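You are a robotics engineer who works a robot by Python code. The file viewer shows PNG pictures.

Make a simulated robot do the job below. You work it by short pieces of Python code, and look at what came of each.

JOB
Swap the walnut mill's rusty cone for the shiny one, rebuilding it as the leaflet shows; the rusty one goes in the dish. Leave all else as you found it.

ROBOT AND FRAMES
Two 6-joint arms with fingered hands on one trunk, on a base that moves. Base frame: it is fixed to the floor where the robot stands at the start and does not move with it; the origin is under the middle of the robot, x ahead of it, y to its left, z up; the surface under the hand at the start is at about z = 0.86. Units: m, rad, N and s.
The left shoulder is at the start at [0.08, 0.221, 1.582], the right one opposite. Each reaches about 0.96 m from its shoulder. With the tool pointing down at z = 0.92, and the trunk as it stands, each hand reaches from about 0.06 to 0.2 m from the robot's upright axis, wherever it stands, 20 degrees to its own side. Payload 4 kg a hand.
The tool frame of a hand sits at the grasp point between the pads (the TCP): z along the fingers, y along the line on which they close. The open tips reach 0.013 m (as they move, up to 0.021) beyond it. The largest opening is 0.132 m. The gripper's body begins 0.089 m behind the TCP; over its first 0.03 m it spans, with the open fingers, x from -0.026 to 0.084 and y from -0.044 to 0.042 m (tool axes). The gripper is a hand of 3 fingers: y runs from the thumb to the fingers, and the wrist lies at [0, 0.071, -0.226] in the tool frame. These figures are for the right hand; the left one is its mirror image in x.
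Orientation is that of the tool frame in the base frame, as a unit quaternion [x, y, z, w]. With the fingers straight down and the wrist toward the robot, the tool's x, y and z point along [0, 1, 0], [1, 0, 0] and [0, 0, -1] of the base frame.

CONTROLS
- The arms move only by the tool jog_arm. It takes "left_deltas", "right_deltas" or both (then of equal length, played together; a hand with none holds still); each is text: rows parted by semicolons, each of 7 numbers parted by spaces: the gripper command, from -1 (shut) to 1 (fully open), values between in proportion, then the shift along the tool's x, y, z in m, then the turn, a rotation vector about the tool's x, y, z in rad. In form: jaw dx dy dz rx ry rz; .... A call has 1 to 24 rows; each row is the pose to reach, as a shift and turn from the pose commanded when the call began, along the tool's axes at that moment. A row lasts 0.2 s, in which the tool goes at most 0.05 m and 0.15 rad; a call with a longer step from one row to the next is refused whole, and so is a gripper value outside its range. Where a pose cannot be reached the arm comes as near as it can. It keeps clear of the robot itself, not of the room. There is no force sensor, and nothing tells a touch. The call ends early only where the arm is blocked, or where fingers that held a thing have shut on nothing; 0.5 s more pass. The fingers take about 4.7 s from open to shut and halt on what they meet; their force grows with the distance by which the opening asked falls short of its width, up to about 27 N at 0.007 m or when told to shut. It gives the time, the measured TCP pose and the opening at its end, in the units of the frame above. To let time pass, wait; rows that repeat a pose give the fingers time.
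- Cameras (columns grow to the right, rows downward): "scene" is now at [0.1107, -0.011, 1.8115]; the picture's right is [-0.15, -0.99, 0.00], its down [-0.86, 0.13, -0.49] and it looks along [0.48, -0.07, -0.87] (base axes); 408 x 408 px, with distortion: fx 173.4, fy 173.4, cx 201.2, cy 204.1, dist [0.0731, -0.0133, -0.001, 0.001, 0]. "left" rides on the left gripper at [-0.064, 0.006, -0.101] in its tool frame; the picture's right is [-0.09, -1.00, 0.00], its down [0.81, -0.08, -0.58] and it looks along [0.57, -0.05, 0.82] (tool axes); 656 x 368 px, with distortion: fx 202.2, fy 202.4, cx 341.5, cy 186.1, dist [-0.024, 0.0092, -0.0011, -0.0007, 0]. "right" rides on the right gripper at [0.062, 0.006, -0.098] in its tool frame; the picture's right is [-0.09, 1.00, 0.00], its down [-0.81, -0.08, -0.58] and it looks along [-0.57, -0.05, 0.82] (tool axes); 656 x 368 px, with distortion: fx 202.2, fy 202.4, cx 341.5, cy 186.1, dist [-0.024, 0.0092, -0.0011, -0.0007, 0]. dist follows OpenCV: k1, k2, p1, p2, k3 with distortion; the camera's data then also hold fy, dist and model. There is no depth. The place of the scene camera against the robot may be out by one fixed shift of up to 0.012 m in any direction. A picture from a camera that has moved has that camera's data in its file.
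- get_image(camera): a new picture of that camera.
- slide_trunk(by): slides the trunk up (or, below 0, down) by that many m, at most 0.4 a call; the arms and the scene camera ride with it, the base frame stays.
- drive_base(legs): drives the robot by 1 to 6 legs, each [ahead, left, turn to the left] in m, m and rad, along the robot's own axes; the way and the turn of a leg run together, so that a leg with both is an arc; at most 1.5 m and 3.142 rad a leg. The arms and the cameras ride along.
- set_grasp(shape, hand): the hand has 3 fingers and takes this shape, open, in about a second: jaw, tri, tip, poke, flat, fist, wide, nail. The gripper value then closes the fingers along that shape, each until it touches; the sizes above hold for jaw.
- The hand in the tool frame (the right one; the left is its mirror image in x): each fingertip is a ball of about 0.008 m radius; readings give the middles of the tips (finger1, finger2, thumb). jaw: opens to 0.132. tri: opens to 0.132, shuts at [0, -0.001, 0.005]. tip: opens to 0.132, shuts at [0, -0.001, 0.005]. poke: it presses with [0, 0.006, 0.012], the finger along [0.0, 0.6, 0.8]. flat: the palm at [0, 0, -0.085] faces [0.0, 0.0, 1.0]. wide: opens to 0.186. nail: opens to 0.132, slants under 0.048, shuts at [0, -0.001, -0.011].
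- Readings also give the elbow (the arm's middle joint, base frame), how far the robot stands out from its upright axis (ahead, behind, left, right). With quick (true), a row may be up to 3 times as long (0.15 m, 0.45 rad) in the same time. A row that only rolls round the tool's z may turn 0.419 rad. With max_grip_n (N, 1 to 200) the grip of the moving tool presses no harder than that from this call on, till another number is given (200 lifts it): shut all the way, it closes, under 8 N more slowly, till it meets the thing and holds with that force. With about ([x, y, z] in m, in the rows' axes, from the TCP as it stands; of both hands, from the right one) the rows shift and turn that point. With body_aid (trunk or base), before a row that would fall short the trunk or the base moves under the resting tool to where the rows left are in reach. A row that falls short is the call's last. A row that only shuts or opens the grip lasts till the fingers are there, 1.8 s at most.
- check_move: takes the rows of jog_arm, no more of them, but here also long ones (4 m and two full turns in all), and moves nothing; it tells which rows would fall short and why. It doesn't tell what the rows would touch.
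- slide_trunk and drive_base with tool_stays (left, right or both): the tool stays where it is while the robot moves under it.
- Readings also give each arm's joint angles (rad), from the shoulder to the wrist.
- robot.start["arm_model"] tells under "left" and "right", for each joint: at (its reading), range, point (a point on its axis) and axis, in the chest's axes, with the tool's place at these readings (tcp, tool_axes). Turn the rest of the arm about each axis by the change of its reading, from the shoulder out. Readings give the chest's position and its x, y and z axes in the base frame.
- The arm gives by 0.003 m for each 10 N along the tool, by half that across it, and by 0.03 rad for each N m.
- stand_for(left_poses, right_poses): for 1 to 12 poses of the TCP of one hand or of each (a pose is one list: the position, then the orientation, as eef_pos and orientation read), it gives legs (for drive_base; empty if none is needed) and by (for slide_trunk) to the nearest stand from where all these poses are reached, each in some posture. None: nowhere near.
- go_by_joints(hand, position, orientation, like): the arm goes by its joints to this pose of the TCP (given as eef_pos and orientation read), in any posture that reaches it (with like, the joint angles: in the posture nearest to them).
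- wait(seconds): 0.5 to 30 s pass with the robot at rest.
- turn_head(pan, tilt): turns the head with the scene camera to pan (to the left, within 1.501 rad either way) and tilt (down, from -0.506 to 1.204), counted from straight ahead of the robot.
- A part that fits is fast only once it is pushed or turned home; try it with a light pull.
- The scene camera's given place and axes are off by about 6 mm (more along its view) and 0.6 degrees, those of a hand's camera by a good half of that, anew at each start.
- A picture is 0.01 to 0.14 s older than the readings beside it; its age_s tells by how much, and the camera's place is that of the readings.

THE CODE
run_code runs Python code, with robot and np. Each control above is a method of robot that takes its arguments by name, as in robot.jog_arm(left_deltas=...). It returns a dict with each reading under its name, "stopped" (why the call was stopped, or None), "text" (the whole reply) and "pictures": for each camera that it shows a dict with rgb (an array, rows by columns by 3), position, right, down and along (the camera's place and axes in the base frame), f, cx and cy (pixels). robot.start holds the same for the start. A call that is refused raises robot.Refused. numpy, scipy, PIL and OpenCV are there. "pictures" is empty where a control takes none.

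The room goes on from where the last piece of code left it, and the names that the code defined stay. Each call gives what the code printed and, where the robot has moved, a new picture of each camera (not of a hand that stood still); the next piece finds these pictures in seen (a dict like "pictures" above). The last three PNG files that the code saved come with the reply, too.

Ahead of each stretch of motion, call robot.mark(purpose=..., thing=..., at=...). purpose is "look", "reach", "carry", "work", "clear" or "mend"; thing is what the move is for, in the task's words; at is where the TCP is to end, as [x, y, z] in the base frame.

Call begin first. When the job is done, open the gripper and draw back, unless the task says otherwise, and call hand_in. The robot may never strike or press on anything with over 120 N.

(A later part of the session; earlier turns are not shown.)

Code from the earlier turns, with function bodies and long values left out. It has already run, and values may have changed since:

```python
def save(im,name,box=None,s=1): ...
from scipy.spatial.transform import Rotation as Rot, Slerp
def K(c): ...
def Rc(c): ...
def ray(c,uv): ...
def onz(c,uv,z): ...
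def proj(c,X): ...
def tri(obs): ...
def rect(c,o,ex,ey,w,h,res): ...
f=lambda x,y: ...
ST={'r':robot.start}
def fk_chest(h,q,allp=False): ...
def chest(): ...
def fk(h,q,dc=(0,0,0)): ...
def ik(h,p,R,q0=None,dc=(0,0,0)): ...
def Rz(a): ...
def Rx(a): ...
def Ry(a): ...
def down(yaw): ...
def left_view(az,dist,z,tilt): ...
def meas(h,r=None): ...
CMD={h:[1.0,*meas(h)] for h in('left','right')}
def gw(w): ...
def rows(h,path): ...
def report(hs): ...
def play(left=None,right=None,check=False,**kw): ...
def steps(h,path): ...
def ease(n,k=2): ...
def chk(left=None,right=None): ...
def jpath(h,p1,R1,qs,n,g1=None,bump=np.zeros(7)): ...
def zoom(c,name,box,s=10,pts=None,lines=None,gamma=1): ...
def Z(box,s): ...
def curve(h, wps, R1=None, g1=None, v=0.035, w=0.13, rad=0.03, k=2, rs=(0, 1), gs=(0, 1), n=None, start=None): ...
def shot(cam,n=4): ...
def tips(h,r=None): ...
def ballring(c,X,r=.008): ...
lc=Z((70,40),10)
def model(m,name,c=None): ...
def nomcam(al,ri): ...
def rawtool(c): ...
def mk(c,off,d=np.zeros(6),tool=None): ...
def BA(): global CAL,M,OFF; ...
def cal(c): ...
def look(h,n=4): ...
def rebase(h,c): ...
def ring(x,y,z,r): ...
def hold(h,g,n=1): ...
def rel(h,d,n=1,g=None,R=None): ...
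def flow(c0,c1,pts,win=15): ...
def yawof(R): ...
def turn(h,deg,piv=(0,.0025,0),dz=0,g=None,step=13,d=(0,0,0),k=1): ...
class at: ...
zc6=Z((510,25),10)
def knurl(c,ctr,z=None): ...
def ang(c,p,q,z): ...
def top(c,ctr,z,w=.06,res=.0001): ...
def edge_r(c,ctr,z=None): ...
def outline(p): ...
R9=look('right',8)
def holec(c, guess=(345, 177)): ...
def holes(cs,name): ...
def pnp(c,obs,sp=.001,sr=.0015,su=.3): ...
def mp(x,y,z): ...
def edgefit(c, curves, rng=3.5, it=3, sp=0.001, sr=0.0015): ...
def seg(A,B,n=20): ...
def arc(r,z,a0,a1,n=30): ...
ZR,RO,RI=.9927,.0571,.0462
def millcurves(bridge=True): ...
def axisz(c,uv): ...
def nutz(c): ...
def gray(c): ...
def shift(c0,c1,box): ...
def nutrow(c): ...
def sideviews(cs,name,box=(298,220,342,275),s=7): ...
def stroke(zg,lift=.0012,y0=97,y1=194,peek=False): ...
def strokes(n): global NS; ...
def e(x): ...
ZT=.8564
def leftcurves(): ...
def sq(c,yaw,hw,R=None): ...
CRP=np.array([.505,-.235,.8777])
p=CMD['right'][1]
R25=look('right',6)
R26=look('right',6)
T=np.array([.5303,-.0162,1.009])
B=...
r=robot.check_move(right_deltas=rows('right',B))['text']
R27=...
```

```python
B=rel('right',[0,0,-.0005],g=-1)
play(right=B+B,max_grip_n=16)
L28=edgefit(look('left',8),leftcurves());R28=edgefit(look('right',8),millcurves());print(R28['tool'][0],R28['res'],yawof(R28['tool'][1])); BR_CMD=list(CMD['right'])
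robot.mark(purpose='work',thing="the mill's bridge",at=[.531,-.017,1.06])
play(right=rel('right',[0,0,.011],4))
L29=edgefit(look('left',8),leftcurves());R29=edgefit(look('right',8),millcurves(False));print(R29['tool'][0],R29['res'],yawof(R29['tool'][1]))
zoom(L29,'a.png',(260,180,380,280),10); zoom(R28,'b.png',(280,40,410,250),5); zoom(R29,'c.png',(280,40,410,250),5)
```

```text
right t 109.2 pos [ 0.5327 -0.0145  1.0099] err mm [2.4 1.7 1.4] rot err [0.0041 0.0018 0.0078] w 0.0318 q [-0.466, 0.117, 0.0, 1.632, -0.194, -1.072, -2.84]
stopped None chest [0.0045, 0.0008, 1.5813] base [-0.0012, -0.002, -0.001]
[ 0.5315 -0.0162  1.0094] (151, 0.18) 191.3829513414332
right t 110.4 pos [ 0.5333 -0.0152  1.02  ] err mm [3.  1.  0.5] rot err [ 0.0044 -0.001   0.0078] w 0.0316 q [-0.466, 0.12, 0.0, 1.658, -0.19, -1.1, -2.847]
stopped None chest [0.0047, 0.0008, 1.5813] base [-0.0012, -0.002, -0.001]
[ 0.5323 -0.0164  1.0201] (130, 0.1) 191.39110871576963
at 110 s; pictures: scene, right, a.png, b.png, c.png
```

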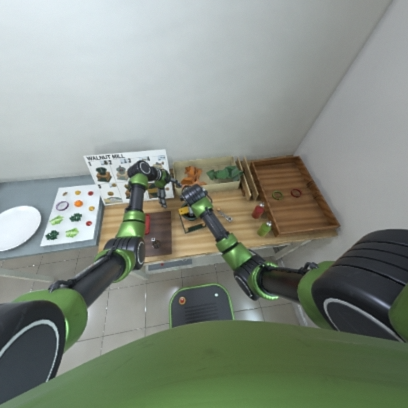

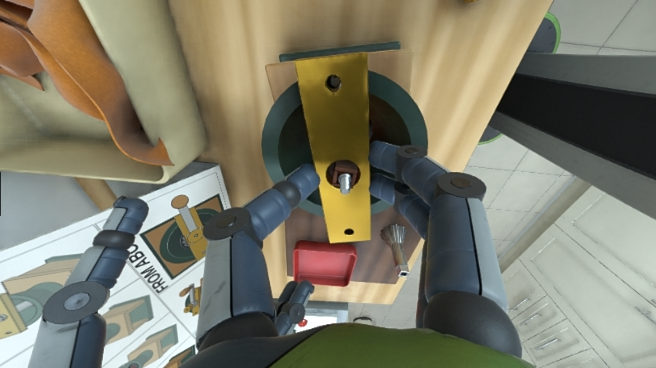

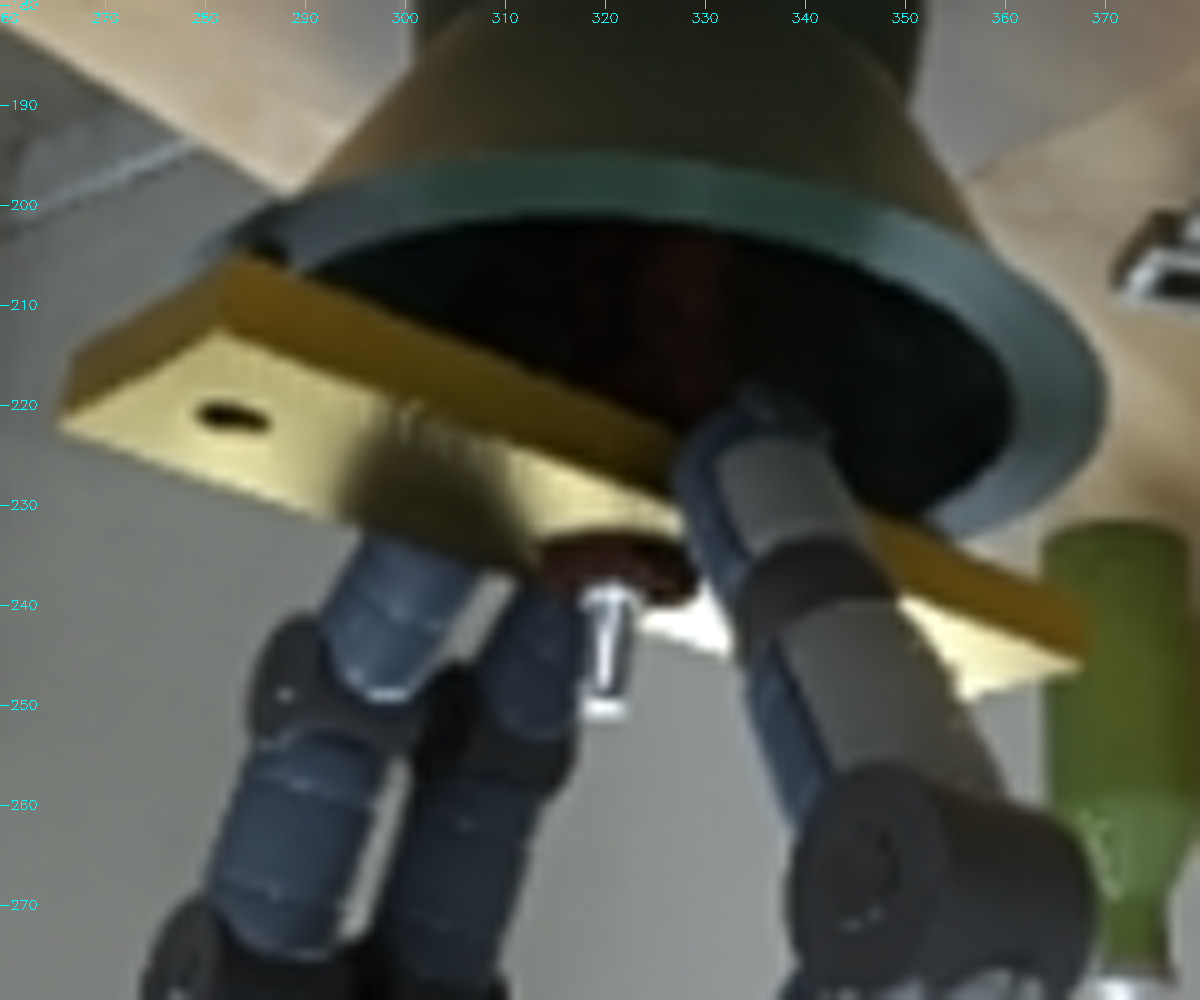

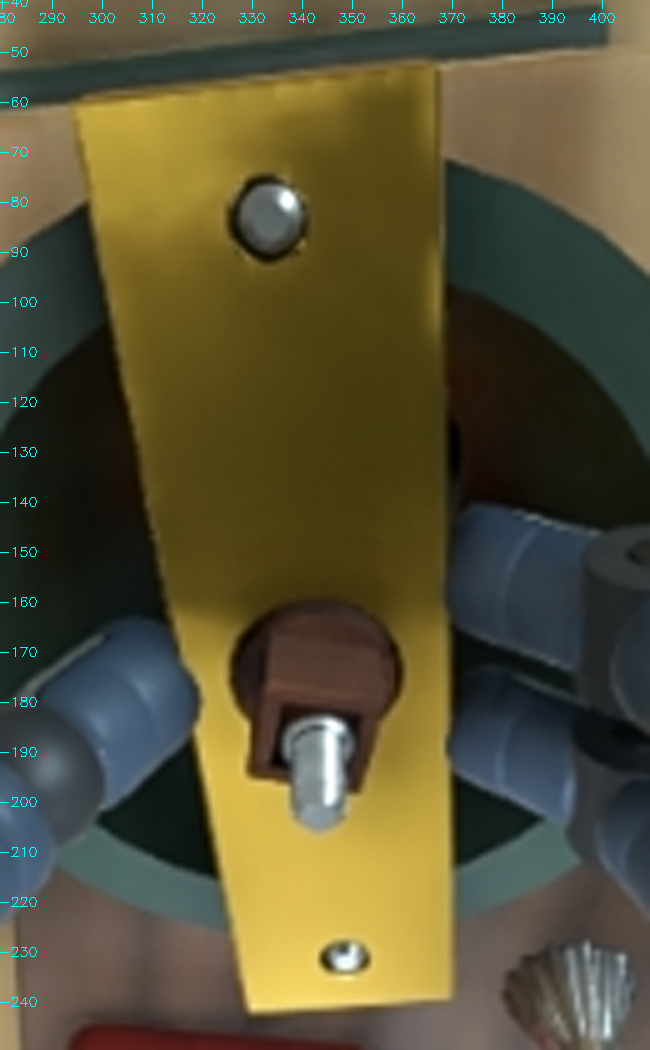

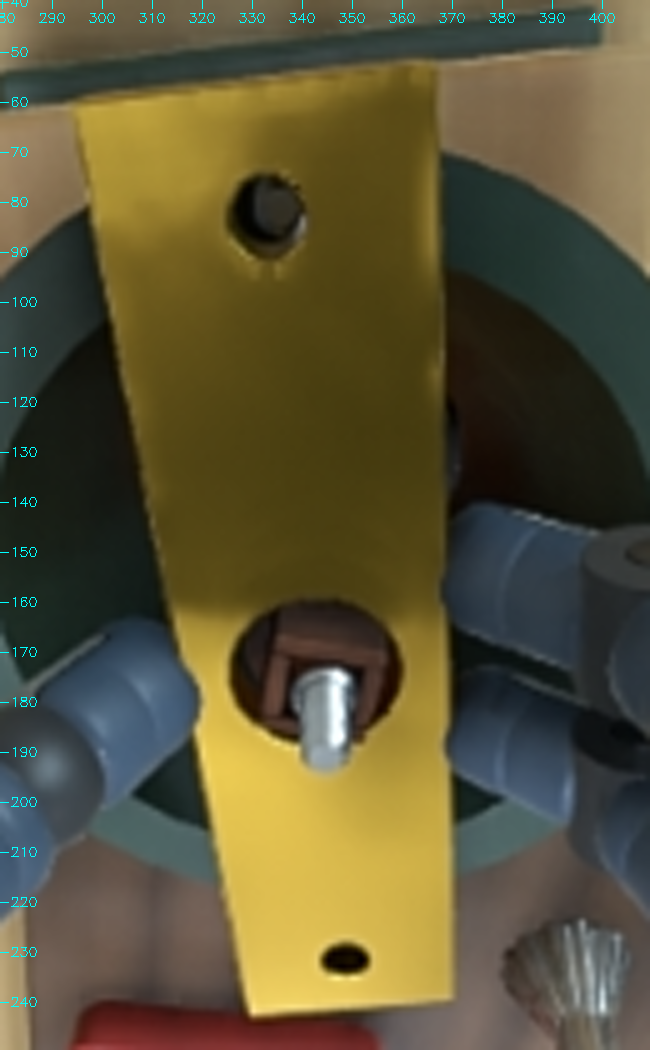

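```python
BR_UP=list(CMD['right']); p=CMD['right'][1]
B=rel('right',[0,0,.02],2)
with at('right',B[-1]): B+=curve('right',[p+[0,0,.048],[.524,-.170,1.05]],down(178),v=.035,rad=.02,rs=(.25,1),k=1)
rebase('left',L29); RC=down(100)
TL=mp(0,0,1.010)-RC[:,1]*.002
A=hold('left',.8,1)+hold('left',.6,1)+hold('left',.5,1)
A=[(1-.08*(i+1),)+tuple(CMD['left'][1:]) for i in range(3)]
with at('left',A[-1]): A+=curve('left',[[.60,.055,1.075],TL+[0,0,.075],TL+[0,0,.035]],RC,gw(.044),rad=.04,rs=(0,.85),n=16)
chk(A,B)
for i,(g,p_,R) in enumerate(A): print(p_.round(3),round(g,2),B[min(i,len(B)-1)][1].round(3))
```

```text
left 19 [0.013 0.065] left hand would fall short: row 15, 16, 17, 18, 19 (row 15: the arm would meet the other arm; short by 0.014 m and 0.07 rad; the last pose is in reach with the trunk moved by -0.15 m; with body_aid the robot looks for a place from which the rows are in reach)
left fingertips at the last pose, as now bent (base frame): [[0.531, 0.057, 1.041], [0.507, 0.053, 1.042], [0.545, -0.092, 1.043]]
right 9 [0.029 0.05 ] every row is in reach
right fingertips at the last pose, as now bent (base frame): [[0.504, -0.181, 1.046], [0.505, -0.157, 1.046], [0.55, -0.17, 1.048]]
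[0.621 0.075 1.027] 0.92 [ 0.53  -0.016  1.029]
[0.621 0.075 1.027] 0.84 [ 0.53  -0.016  1.039]
[0.621 0.075 1.027] 0.76 [ 0.53  -0.016  1.054]
[0.62  0.073 1.031] 0.73 [ 0.529 -0.039  1.065]
[0.616 0.07  1.039] 0.68 [ 0.528 -0.068  1.062]
[0.611 0.065 1.05 ] 0.6 [ 0.527 -0.097  1.058]
[0.606 0.06  1.06 ] 0.53 [ 0.526 -0.126  1.055]
[0.599 0.053 1.068] 0.45 [ 0.525 -0.155  1.052]
[0.591 0.045 1.073] 0.37 [ 0.524 -0.17   1.05 ]
[0.582 0.036 1.077] 0.29 [ 0.524 -0.17   1.05 ]
[0.573 0.026 1.079] 0.21 [ 0.524 -0.17   1.05 ]
[0.565 0.017 1.08 ] 0.14 [ 0.524 -0.17   1.05 ]
[0.556 0.008 1.081] 0.06 [ 0.524 -0.17   1.05 ]
[ 0.547 -0.002  1.082] -0.02 [ 0.524 -0.17   1.05 ]
[ 0.539 -0.011  1.079] -0.1 [ 0.524 -0.17   1.05 ]
[ 0.532 -0.018  1.071] -0.18 [ 0.524 -0.17   1.05 ]
[ 0.532 -0.019  1.058] -0.26 [ 0.524 -0.17   1.05 ]
[ 0.532 -0.019  1.049] -0.31 [ 0.524 -0.17   1.05 ]
[ 0.532 -0.019  1.045] -0.33 [ 0.524 -0.17   1.05 ]
at 110 s; pictures: scene
```

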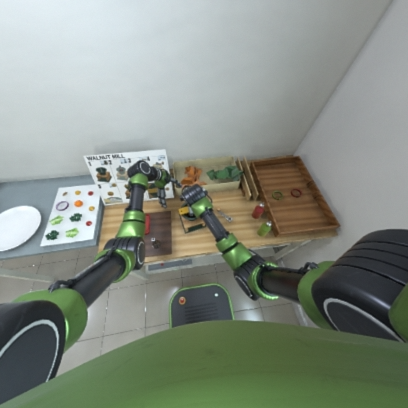

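```python
def both_ok(A,B):
    n=max(len(A),len(B)); A=A+[A[-1]]*(n-len(A));B=B+[B[-1]]*(n-len(B)); k=1 if n<=24 else 2
    r=robot.check_move(left_deltas=rows('left',A[(n-1)%k::k]),right_deltas=rows('right',B[(n-1)%k::k]))['text'];print(n,r); return 'every row' in r
if both_ok(A,B):
    robot.mark(purpose='reach',thing="the rusty cone",at=TL.tolist())
    play(A,B)
    L30=look('left',6);R30=look('right',6);print(L30['tool'][0],R30['tool'][0])
    zoom(L30,'a.png',(230,20,450,240),5,lines=[outline('bx'),arc(RO,ZR,0,360,90)],gamma=.75); zoom(R30,'b.png',(270,200,420,330),8,lines=[arc(RO,ZR,0,360,90)],gamma=.75)
```

```text
19 every row is in reach
left fingertips at the last pose, as now bent (base frame): [[0.531, 0.057, 1.041], [0.507, 0.053, 1.042], [0.545, -0.092, 1.043]]
right fingertips at the last pose, as now bent (base frame): [[0.504, -0.181, 1.046], [0.505, -0.157, 1.046], [0.55, -0.17, 1.048]]
left t 114.6 pos [ 0.5307 -0.0177  1.0468] err mm [-0.8  1.   1.8] rot err [-0.0009  0.01   -0.0023] w 0.0438 q [-0.368, 0.246, 0.0, 1.571, 0.592, -1.44, 2.15]
right t 114.6 pos [ 0.5251 -0.1686  1.0502] err mm [1.1 1.4 0.2] rot err [-0.0015 -0.0042  0.001 ] w 0.0304 q [-0.147, 0.003, 0.0, 1.881, -0.124, -1.192, -2.958]
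stopped None chest [0.003, -0.0013, 1.5808] base [-0.0012, -0.002, -0.001]
[ 0.5305 -0.018   1.0469] [ 0.5261 -0.1683  1.0498]
at 115 s; pictures: scene, right, left, a.png, b.png
```

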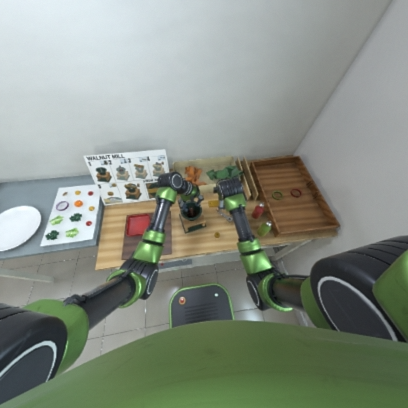

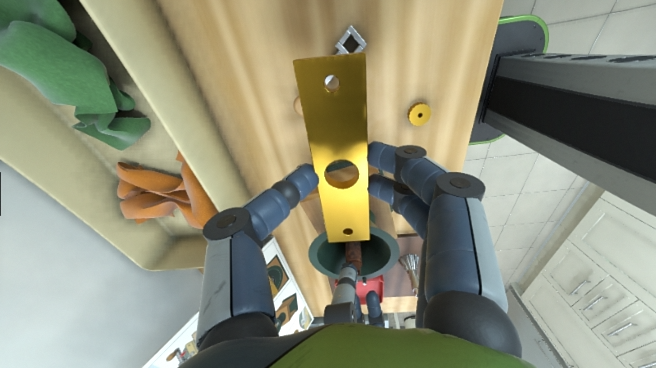

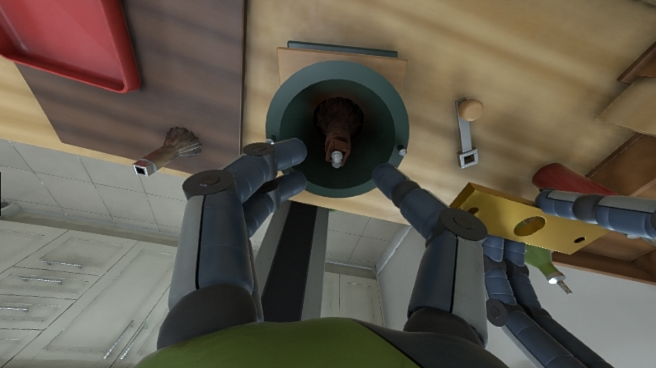

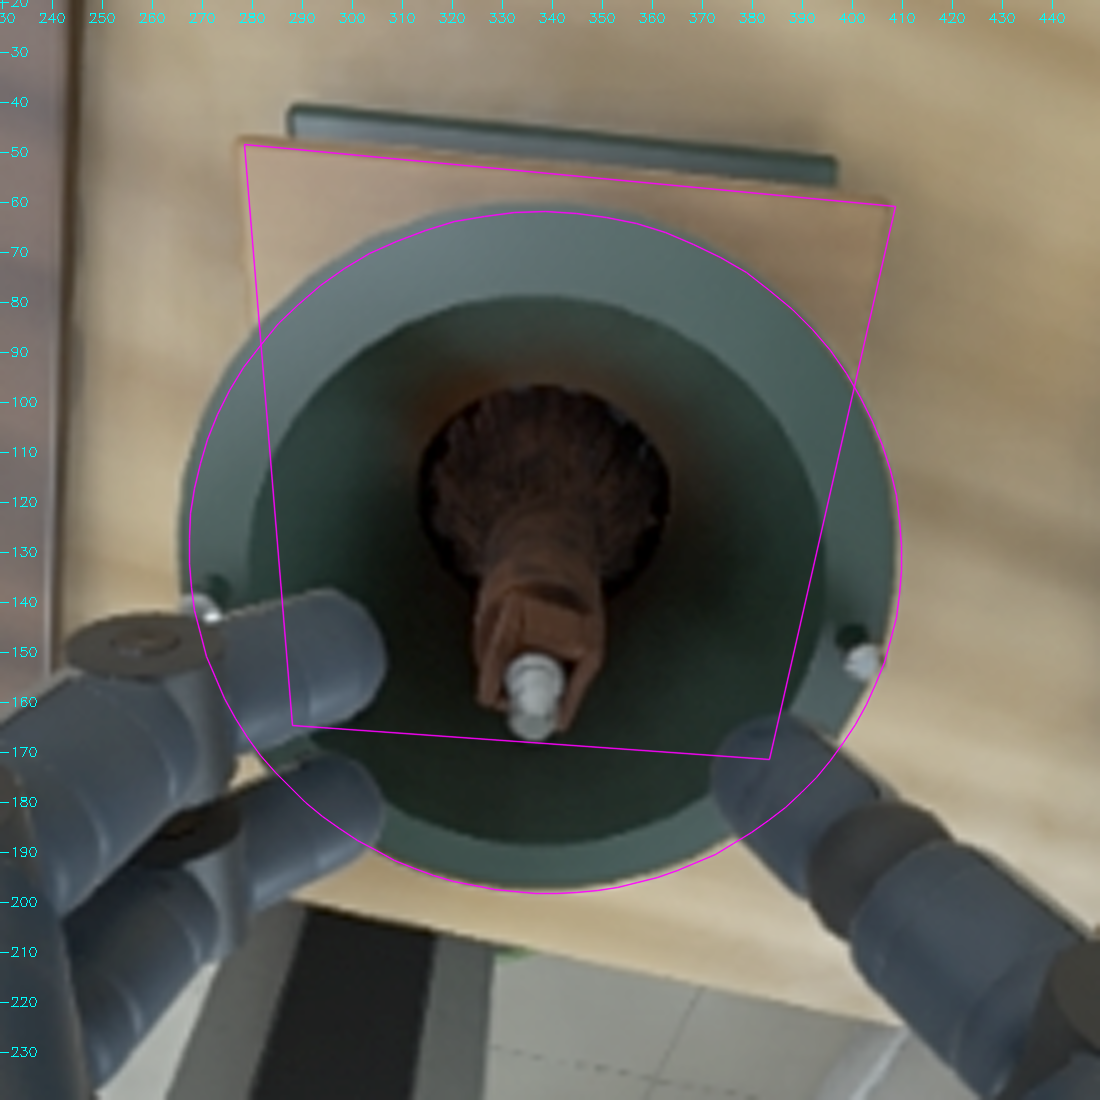

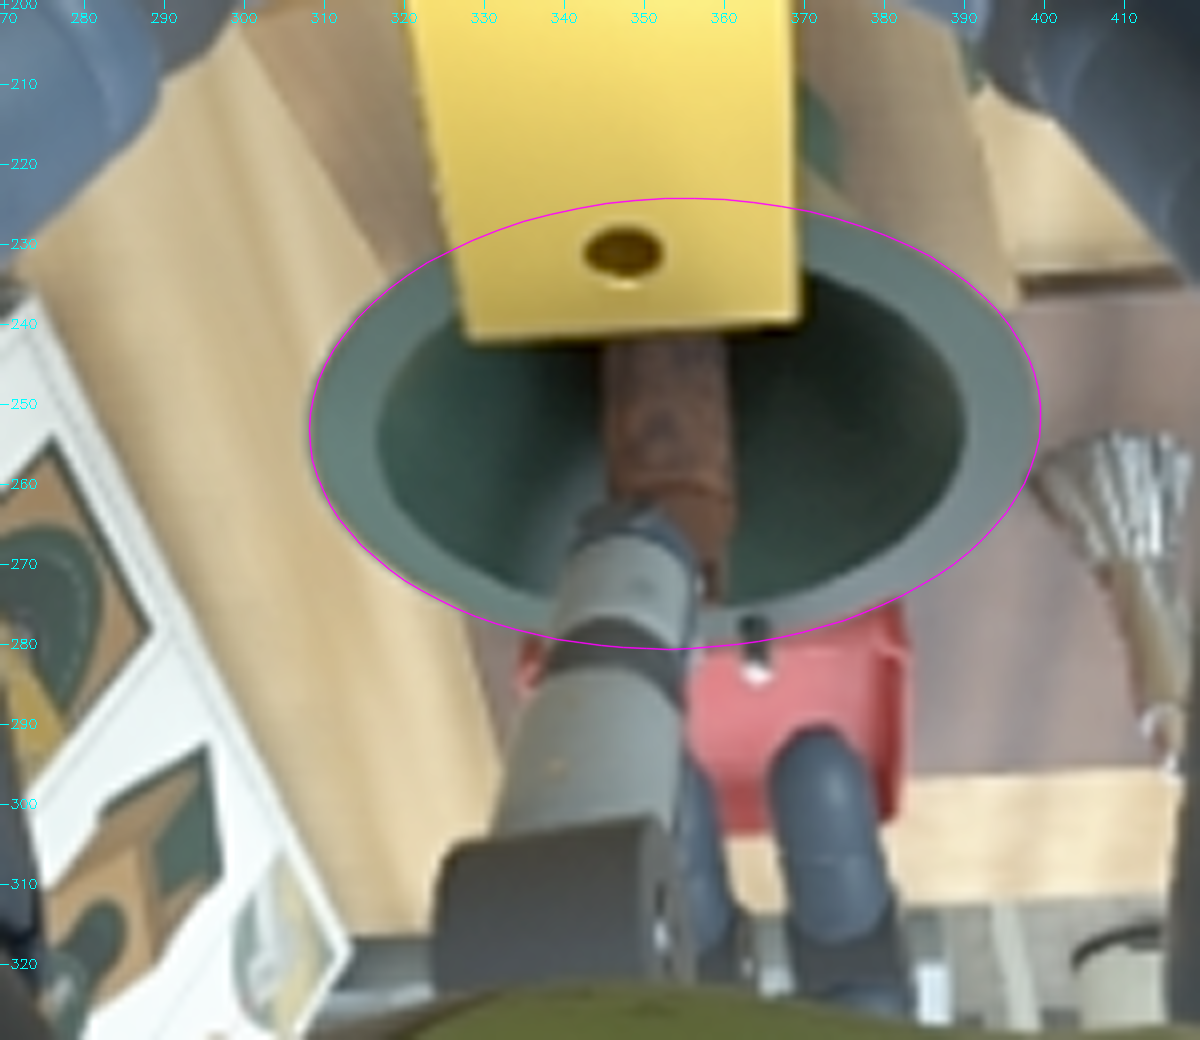

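```python
def lcurves(): return [arc(RO,ZR,-80,70,50),arc(RI,ZR,-80,70,50),arc(RO,ZR,150,230,20),arc(RI,ZR,150,230,20),seg(mp(.0634,.055,ZT),mp(.0634,-.055,ZT))]
L30=edgefit(L30,lcurves());print(L30['tool'][0],L30['res'],Rot.from_matrix(L30['tool'][1]@RC.T).as_rotvec())
print('tip',axisz(L30,Z((230,20),5)(533,722)))
zoom(L30,'a.png',(0,0,260,200),5,gamma=.75); zoom(R9,'b.png',(480,75,656,200),7); zoom(R27,'c.png',(275,215,420,320),8)
```

```text
[ 0.53   -0.0194  1.0461] (156, 0.11) [0.001  0.0156 0.001 ]
tip [ 0.5312 -0.0169  1.0277]
at 115 s; pictures: a.png, b.png, c.png
```

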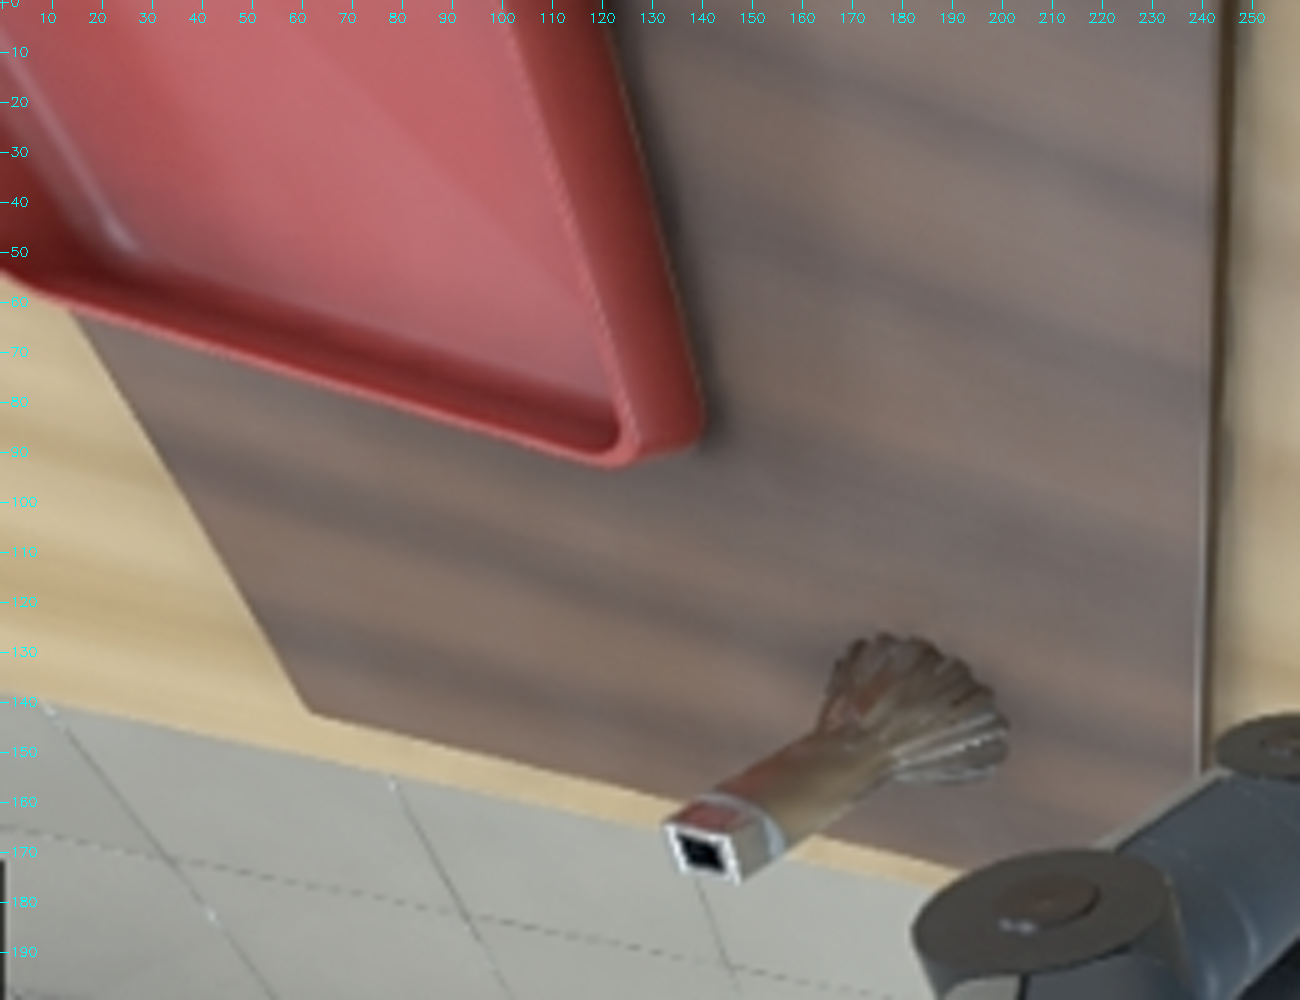

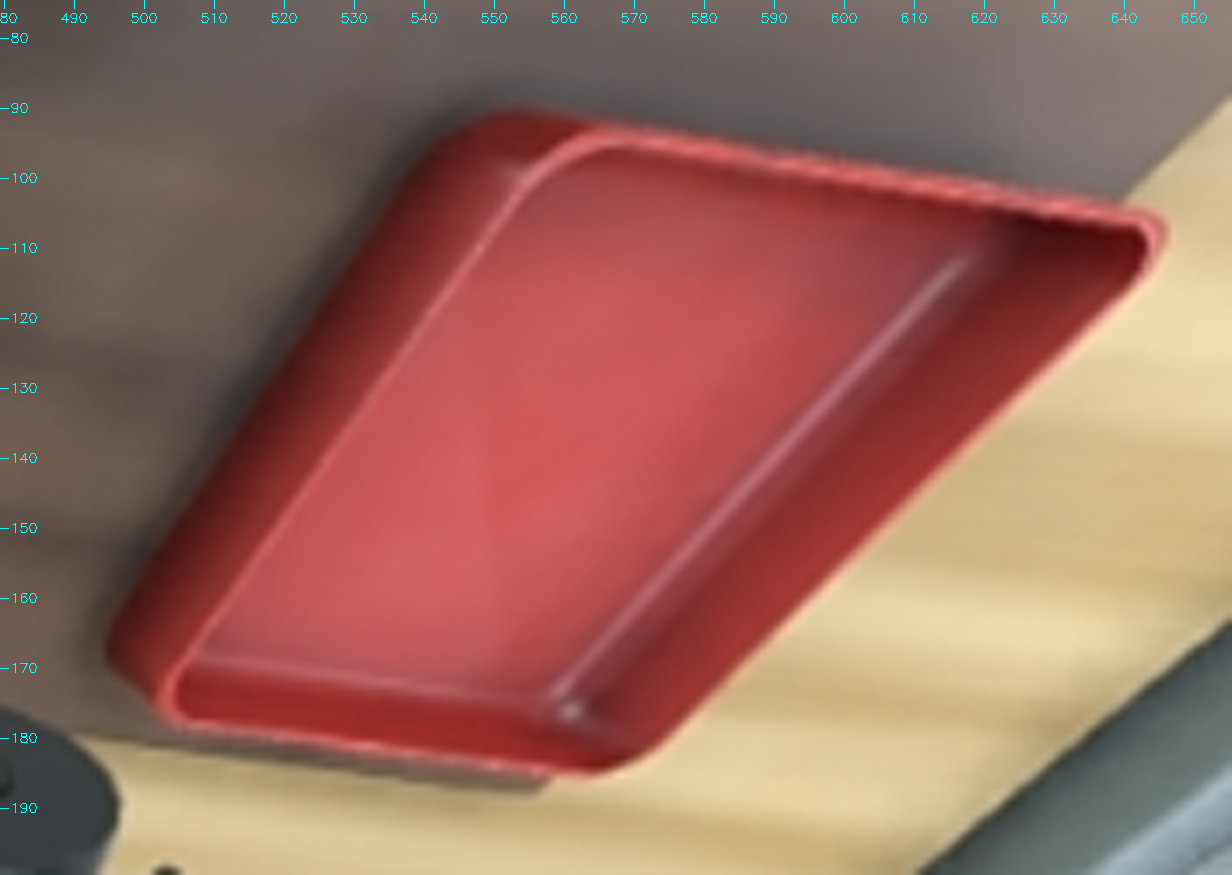

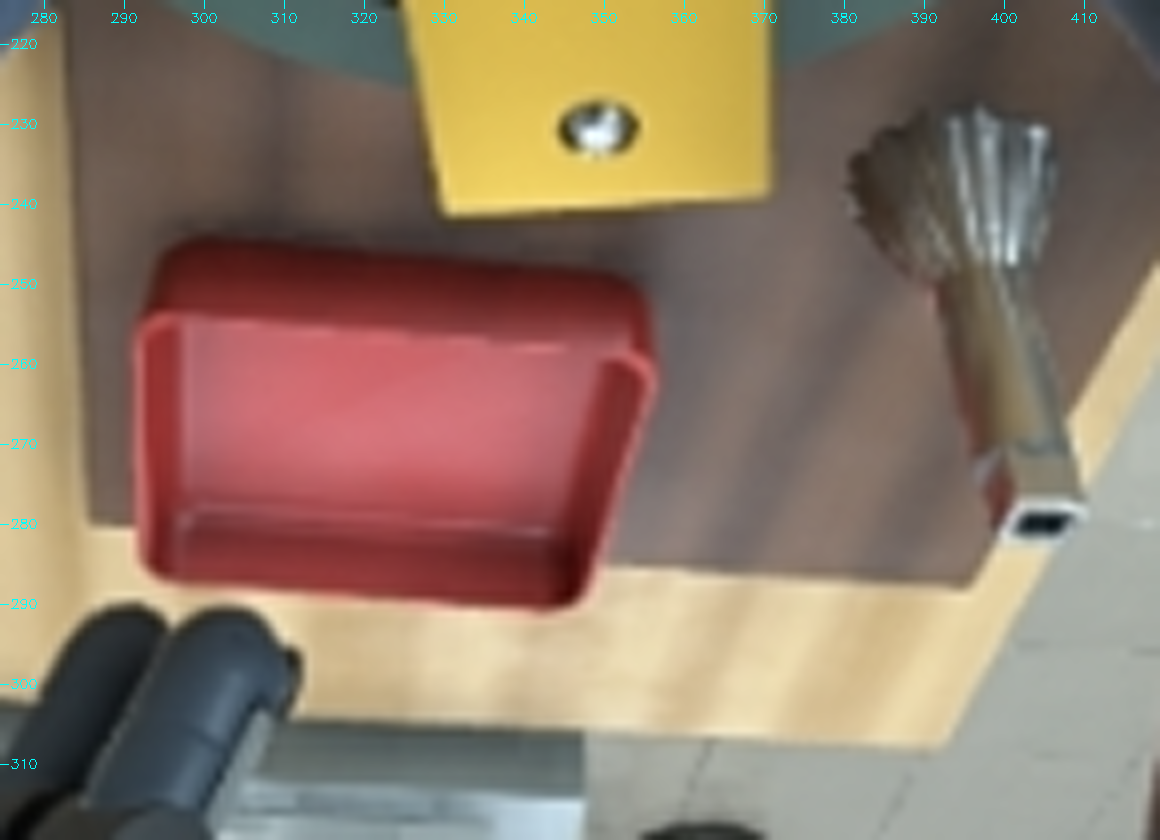

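```python
za=Z((0,0),5);zb=Z((480,75),7);zc=Z((275,215),8)
print('mat NL',tri([(L30,za(311,712)),(R27,zc(971,588))]))
print('dish NR',tri([(L30,za(628,458)),(R9,zb(575,140)),(R27,zc(645,360))]))
print('cone',tri([(L30,za(701,851)),(R27,zc(1042,522)),(CAL['R6'],zc6(1196,463)),(CAL['L1'],lc(250,798))]))
for z in (.88,.885): print(onz(R27,[zc(142,320),zc(650,358),zc(575,605),zc(148,575)],z).mean(0),onz(R9,[zb(575,138),zb(1160,218),zb(630,765),zb(165,715)],z))
Q=onz(L30,[za(666,822),za(727,835),za(739,881),za(679,868)],.9468);print([ (np.linalg.norm(d).round(4),(np.degrees(np.arctan2(d[1],d[0]))%90).round(1)) for d in Q-np.roll(Q,1,0)])
def blend(c): # edge-fitted place, orientation halfway to the readings
    p,R=c['tool']; return p,Rot.from_matrix([R,c['raw'][1]]).mean().as_matrix()
CMD['left'][1],CMD['left'][2]=blend(L30)
play(left=curve('left',[TL],RC,gw(.036),v=.012,k=1))
L31=edgefit(look('left',6),lcurves());print(L31['tool'][0],TL,L31['res'],Rot.from_matrix(L31['tool'][1]@RC.T).as_rotvec())
zoom(L31,'a.png',(270,100,410,230),8,gamma=.7)
```

```text
mat NL (array([0.3616, 0.3758, 0.8616]), [array([ 0.2, -0.2]), array([0.1, 0.1])])
dish NR (array([0.4817, 0.2339, 0.889 ]), [array([-0.3, -0.4]), array([-0.7, -0.2]), array([0.2, 0.4])])
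cone (array([0.4165, 0.1922, 0.9469]), [array([ 0.6, -0.1]), array([-0.1,  0.2]), array([ 0.4, -0.1]), array([-0.3, -0. ])])
[0.5397 0.3018 0.88  ] [[0.4821 0.2442 0.88  ]
 [0.4836 0.3548 0.88  ]
 [0.6009 0.3564 0.88  ]
 [0.6004 0.2421 0.88  ]]
[0.5397 0.2933 0.885 ] [[0.4818 0.239  0.885 ]
 [0.4832 0.3474 0.885 ]
 [0.5982 0.349  0.885 ]
 [0.5978 0.2369 0.885 ]]
[(np.float64(0.0133), np.float64(85.6)), (np.float64(0.0127), np.float64(0.3)), (np.float64(0.0134), np.float64(86.4)), (np.float64(0.0129), np.float64(89.6))]
left t 116.0 pos [ 0.5317 -0.0157  1.0104] err mm [0.2 3.  0.4] rot err [-0.0036 -0.0043 -0.0003] w 0.0339 q [-0.365, 0.232, 0.0, 1.484, 0.6, -1.347, 2.084]
stopped None chest [0.0031, -0.0012, 1.5808] base [-0.0012, -0.002, -0.001]
[ 0.5314 -0.0175  1.0103] [ 0.5315 -0.0187  1.01  ] (158, 0.1) [-0.0019  0.0014  0.0028]
at 116 s; pictures: scene, left, a.png
```

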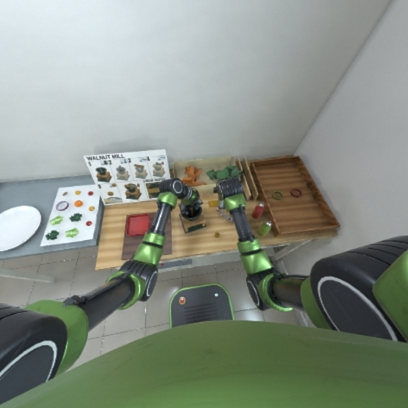

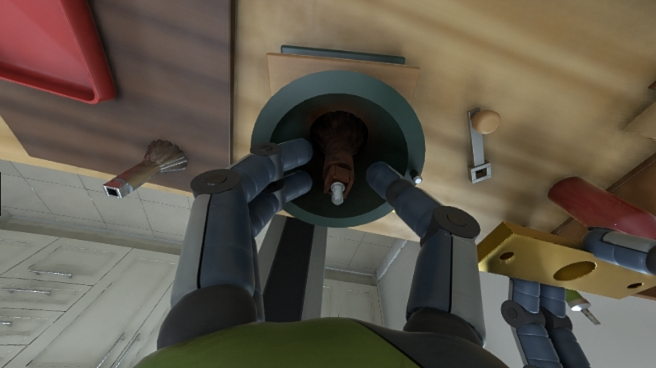

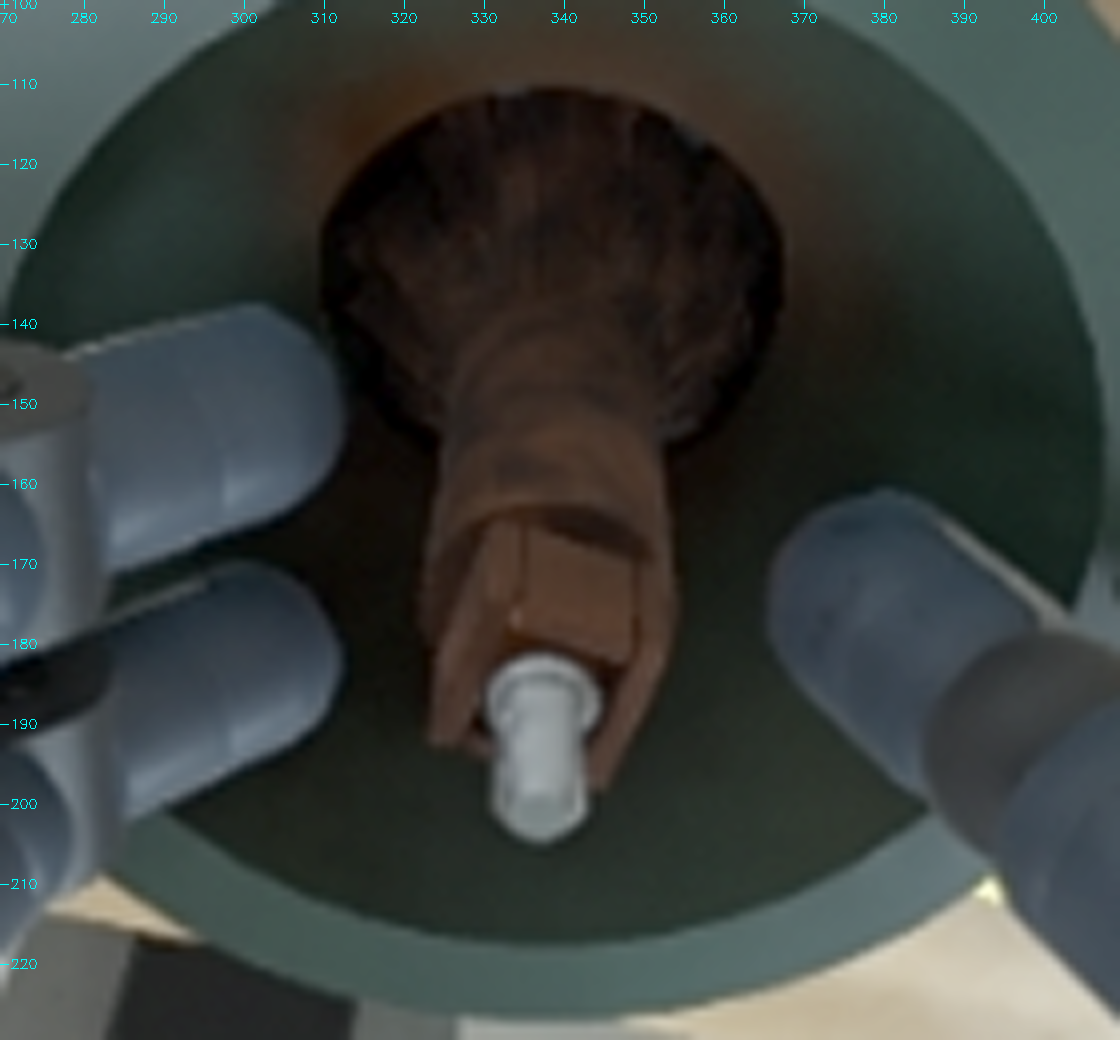

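```python
A=rel('left',-RC[:,1]*.0013,g=gw(.026))
with at('left',A[-1]): A+=hold('left',-1)
play(left=A,max_grip_n=16)
L32=edgefit(look('left',8),lcurves());print(L32['tool'][0],L32['res'],ST['r']['left_fingertips']); CONE_CMD=list(CMD['left'])
robot.mark(purpose='work',thing="the rusty cone",at=(TL+[0,0,.115]).tolist())
play(left=curve('left',[CMD['left'][1]+[0,0,.112]],v=.018,k=3))
L33=edgefit(look('left',8),lcurves());R33=look('right',8);print(L33['tool'][0],L33['res']); CONE_UP=list(CMD['left'])
zoom(L32,'a.png',(270,90,410,230),7,gamma=.7);zoom(L33,'b.png',(270,70,410,230),7,gamma=.7); zoom(R33,'c.png',(290,220,420,330),8,gamma=.8)
```

```text
left t 117.7 pos [ 0.5343 -0.0185  1.0097] err mm [ 2.6  1.5 -0.3] rot err [-0.0036 -0.0043 -0.0003] w 0.0092 q [-0.368, 0.236, 0.0, 1.478, 0.6, -1.344, 2.084]
stopped None chest [0.0032, -0.0013, 1.5808] base [-0.0012, -0.002, -0.001]
[ 0.5324 -0.019   1.0102] (136, 0.1) [[-0.0121, 0.0119, 0.0055], [0.0129, 0.0132, 0.0054], [0.0005, -0.0143, 0.0036]]
left t 120.3 pos [ 0.5325 -0.0181  1.1223] err mm [0.8 1.9 0.3] rot err [-0.0036 -0.0043 -0.0023] w 0.0092 q [-0.368, 0.29, 0.0, 1.735, 0.583, -1.602, 2.257]
stopped None chest [0.0056, -0.0016, 1.5815] base [-0.0012, -0.002, -0.001]
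[ 0.5328 -0.0191  1.1207] (134, 0.1)
at 120 s; pictures: scene, left, a.png, b.png, c.png
```

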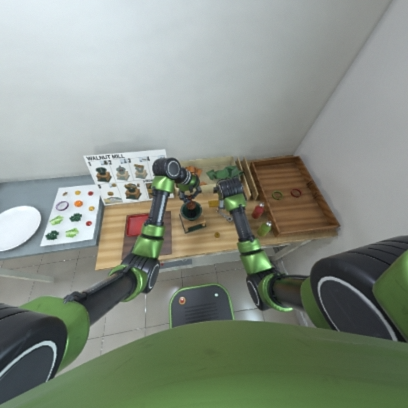

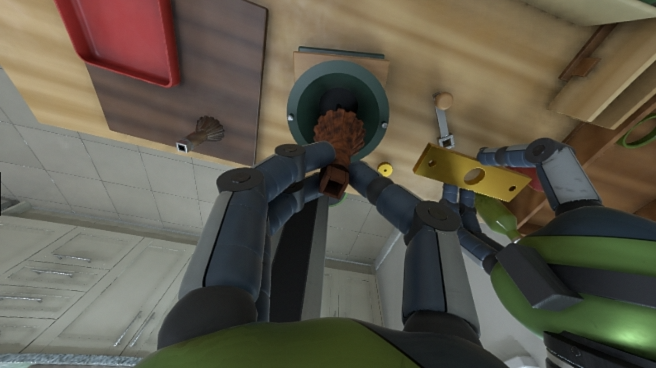

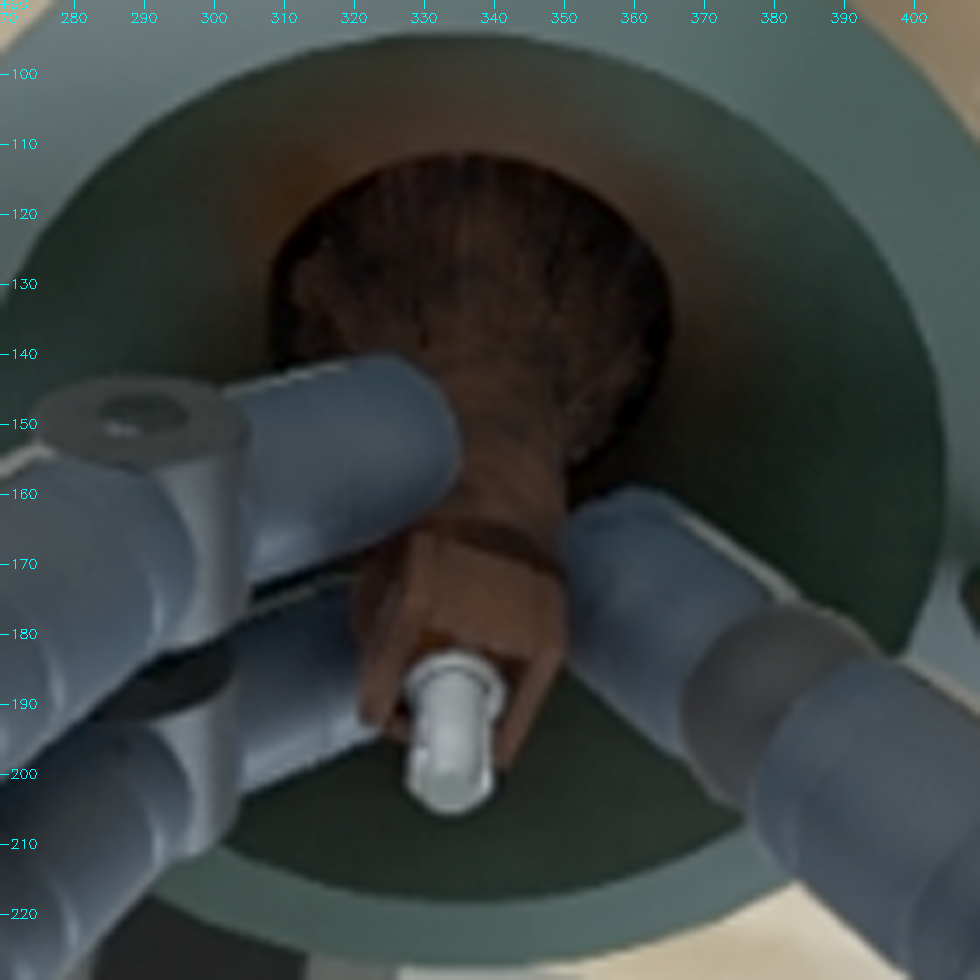

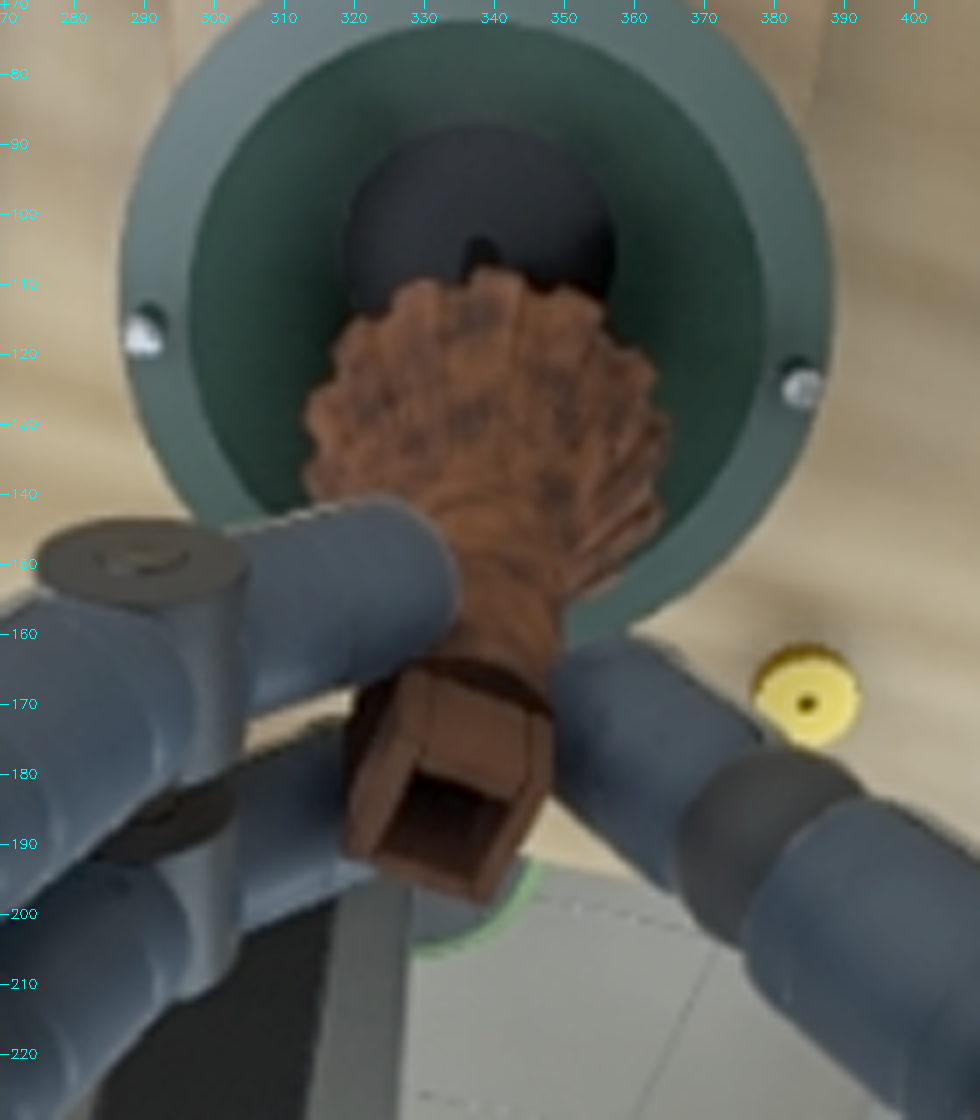

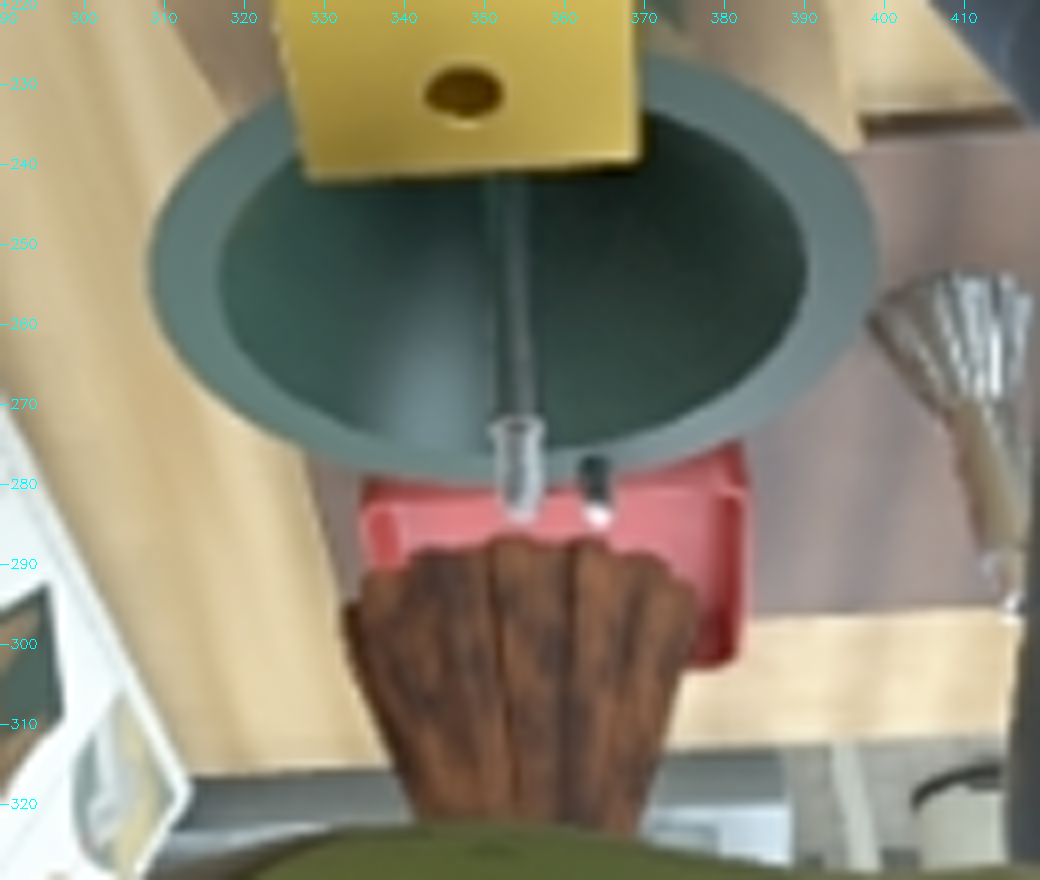

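```python
TILT=Rx(-2.4); print((down(95)@TILT)@np.array([0,-.042,1]))
DP=np.array([.541,.284,.9435]); p=CMD['left'][1]
A=curve('left',[p+[0,.03,.008],[DP[0],DP[1],1.10],DP+[0,0,.012]],down(95)@TILT,v=.04,rad=.09,rs=(0,.7))
with at('left',A[-1]): A+=rel('left',[0,0,-.012],3)
r=robot.check_move(left_deltas=rows('left',A))['text'];print(r,steps('left',A));print(np.array([b[1] for b in A]))
if 'every row' in r:
    robot.mark(purpose='carry',thing="the rusty cone",at=DP.tolist())
    play(left=A)
    L34=look('left',6);print(L34['tool'][0])
    zoom(L34,'b.png',(270,70,410,230),7,gamma=.7)
```

```text
[ 0.     -0.0001 -1.0009]
every row is in reach
left fingertips at the last pose, as now bent (base frame): [[0.555, 0.298, 0.938], [0.531, 0.297, 0.938], [0.546, 0.272, 0.938]] (np.float64(0.038544445333405356), 0.012570541825991197)
[[ 0.5317 -0.0076  1.1253]
 [ 0.5322  0.018   1.127 ]
 [ 0.5334  0.0564  1.1245]
 [ 0.5346  0.0947  1.1207]
 [ 0.5359  0.133   1.1165]
 [ 0.5372  0.1713  1.1123]
 [ 0.5385  0.2096  1.1076]
 [ 0.5397  0.2459  1.0953]
 [ 0.5407  0.2736  1.0693]
 [ 0.541   0.2837  1.0326]
 [ 0.541   0.284   0.994 ]
 [ 0.541   0.284   0.9683]
 [ 0.541   0.284   0.9555]
 [ 0.541   0.284   0.9515]
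 [ 0.541   0.284   0.9475]
 [ 0.541   0.284   0.9435]]
left t 123.9 pos [0.5446 0.2861 0.9461] err mm [3.6 2.1 2.6] rot err [-0.0074 -0.0101 -0.0014] w 0.0095 q [0.274, 0.26, 0.0, 1.264, 0.653, -1.641, 1.386]
stopped None chest [0.0032, -0.0, 1.5808] base [-0.0012, -0.002, -0.001]
[0.545  0.2873 0.9461]
at 124 s; pictures: scene, left, b.png
```

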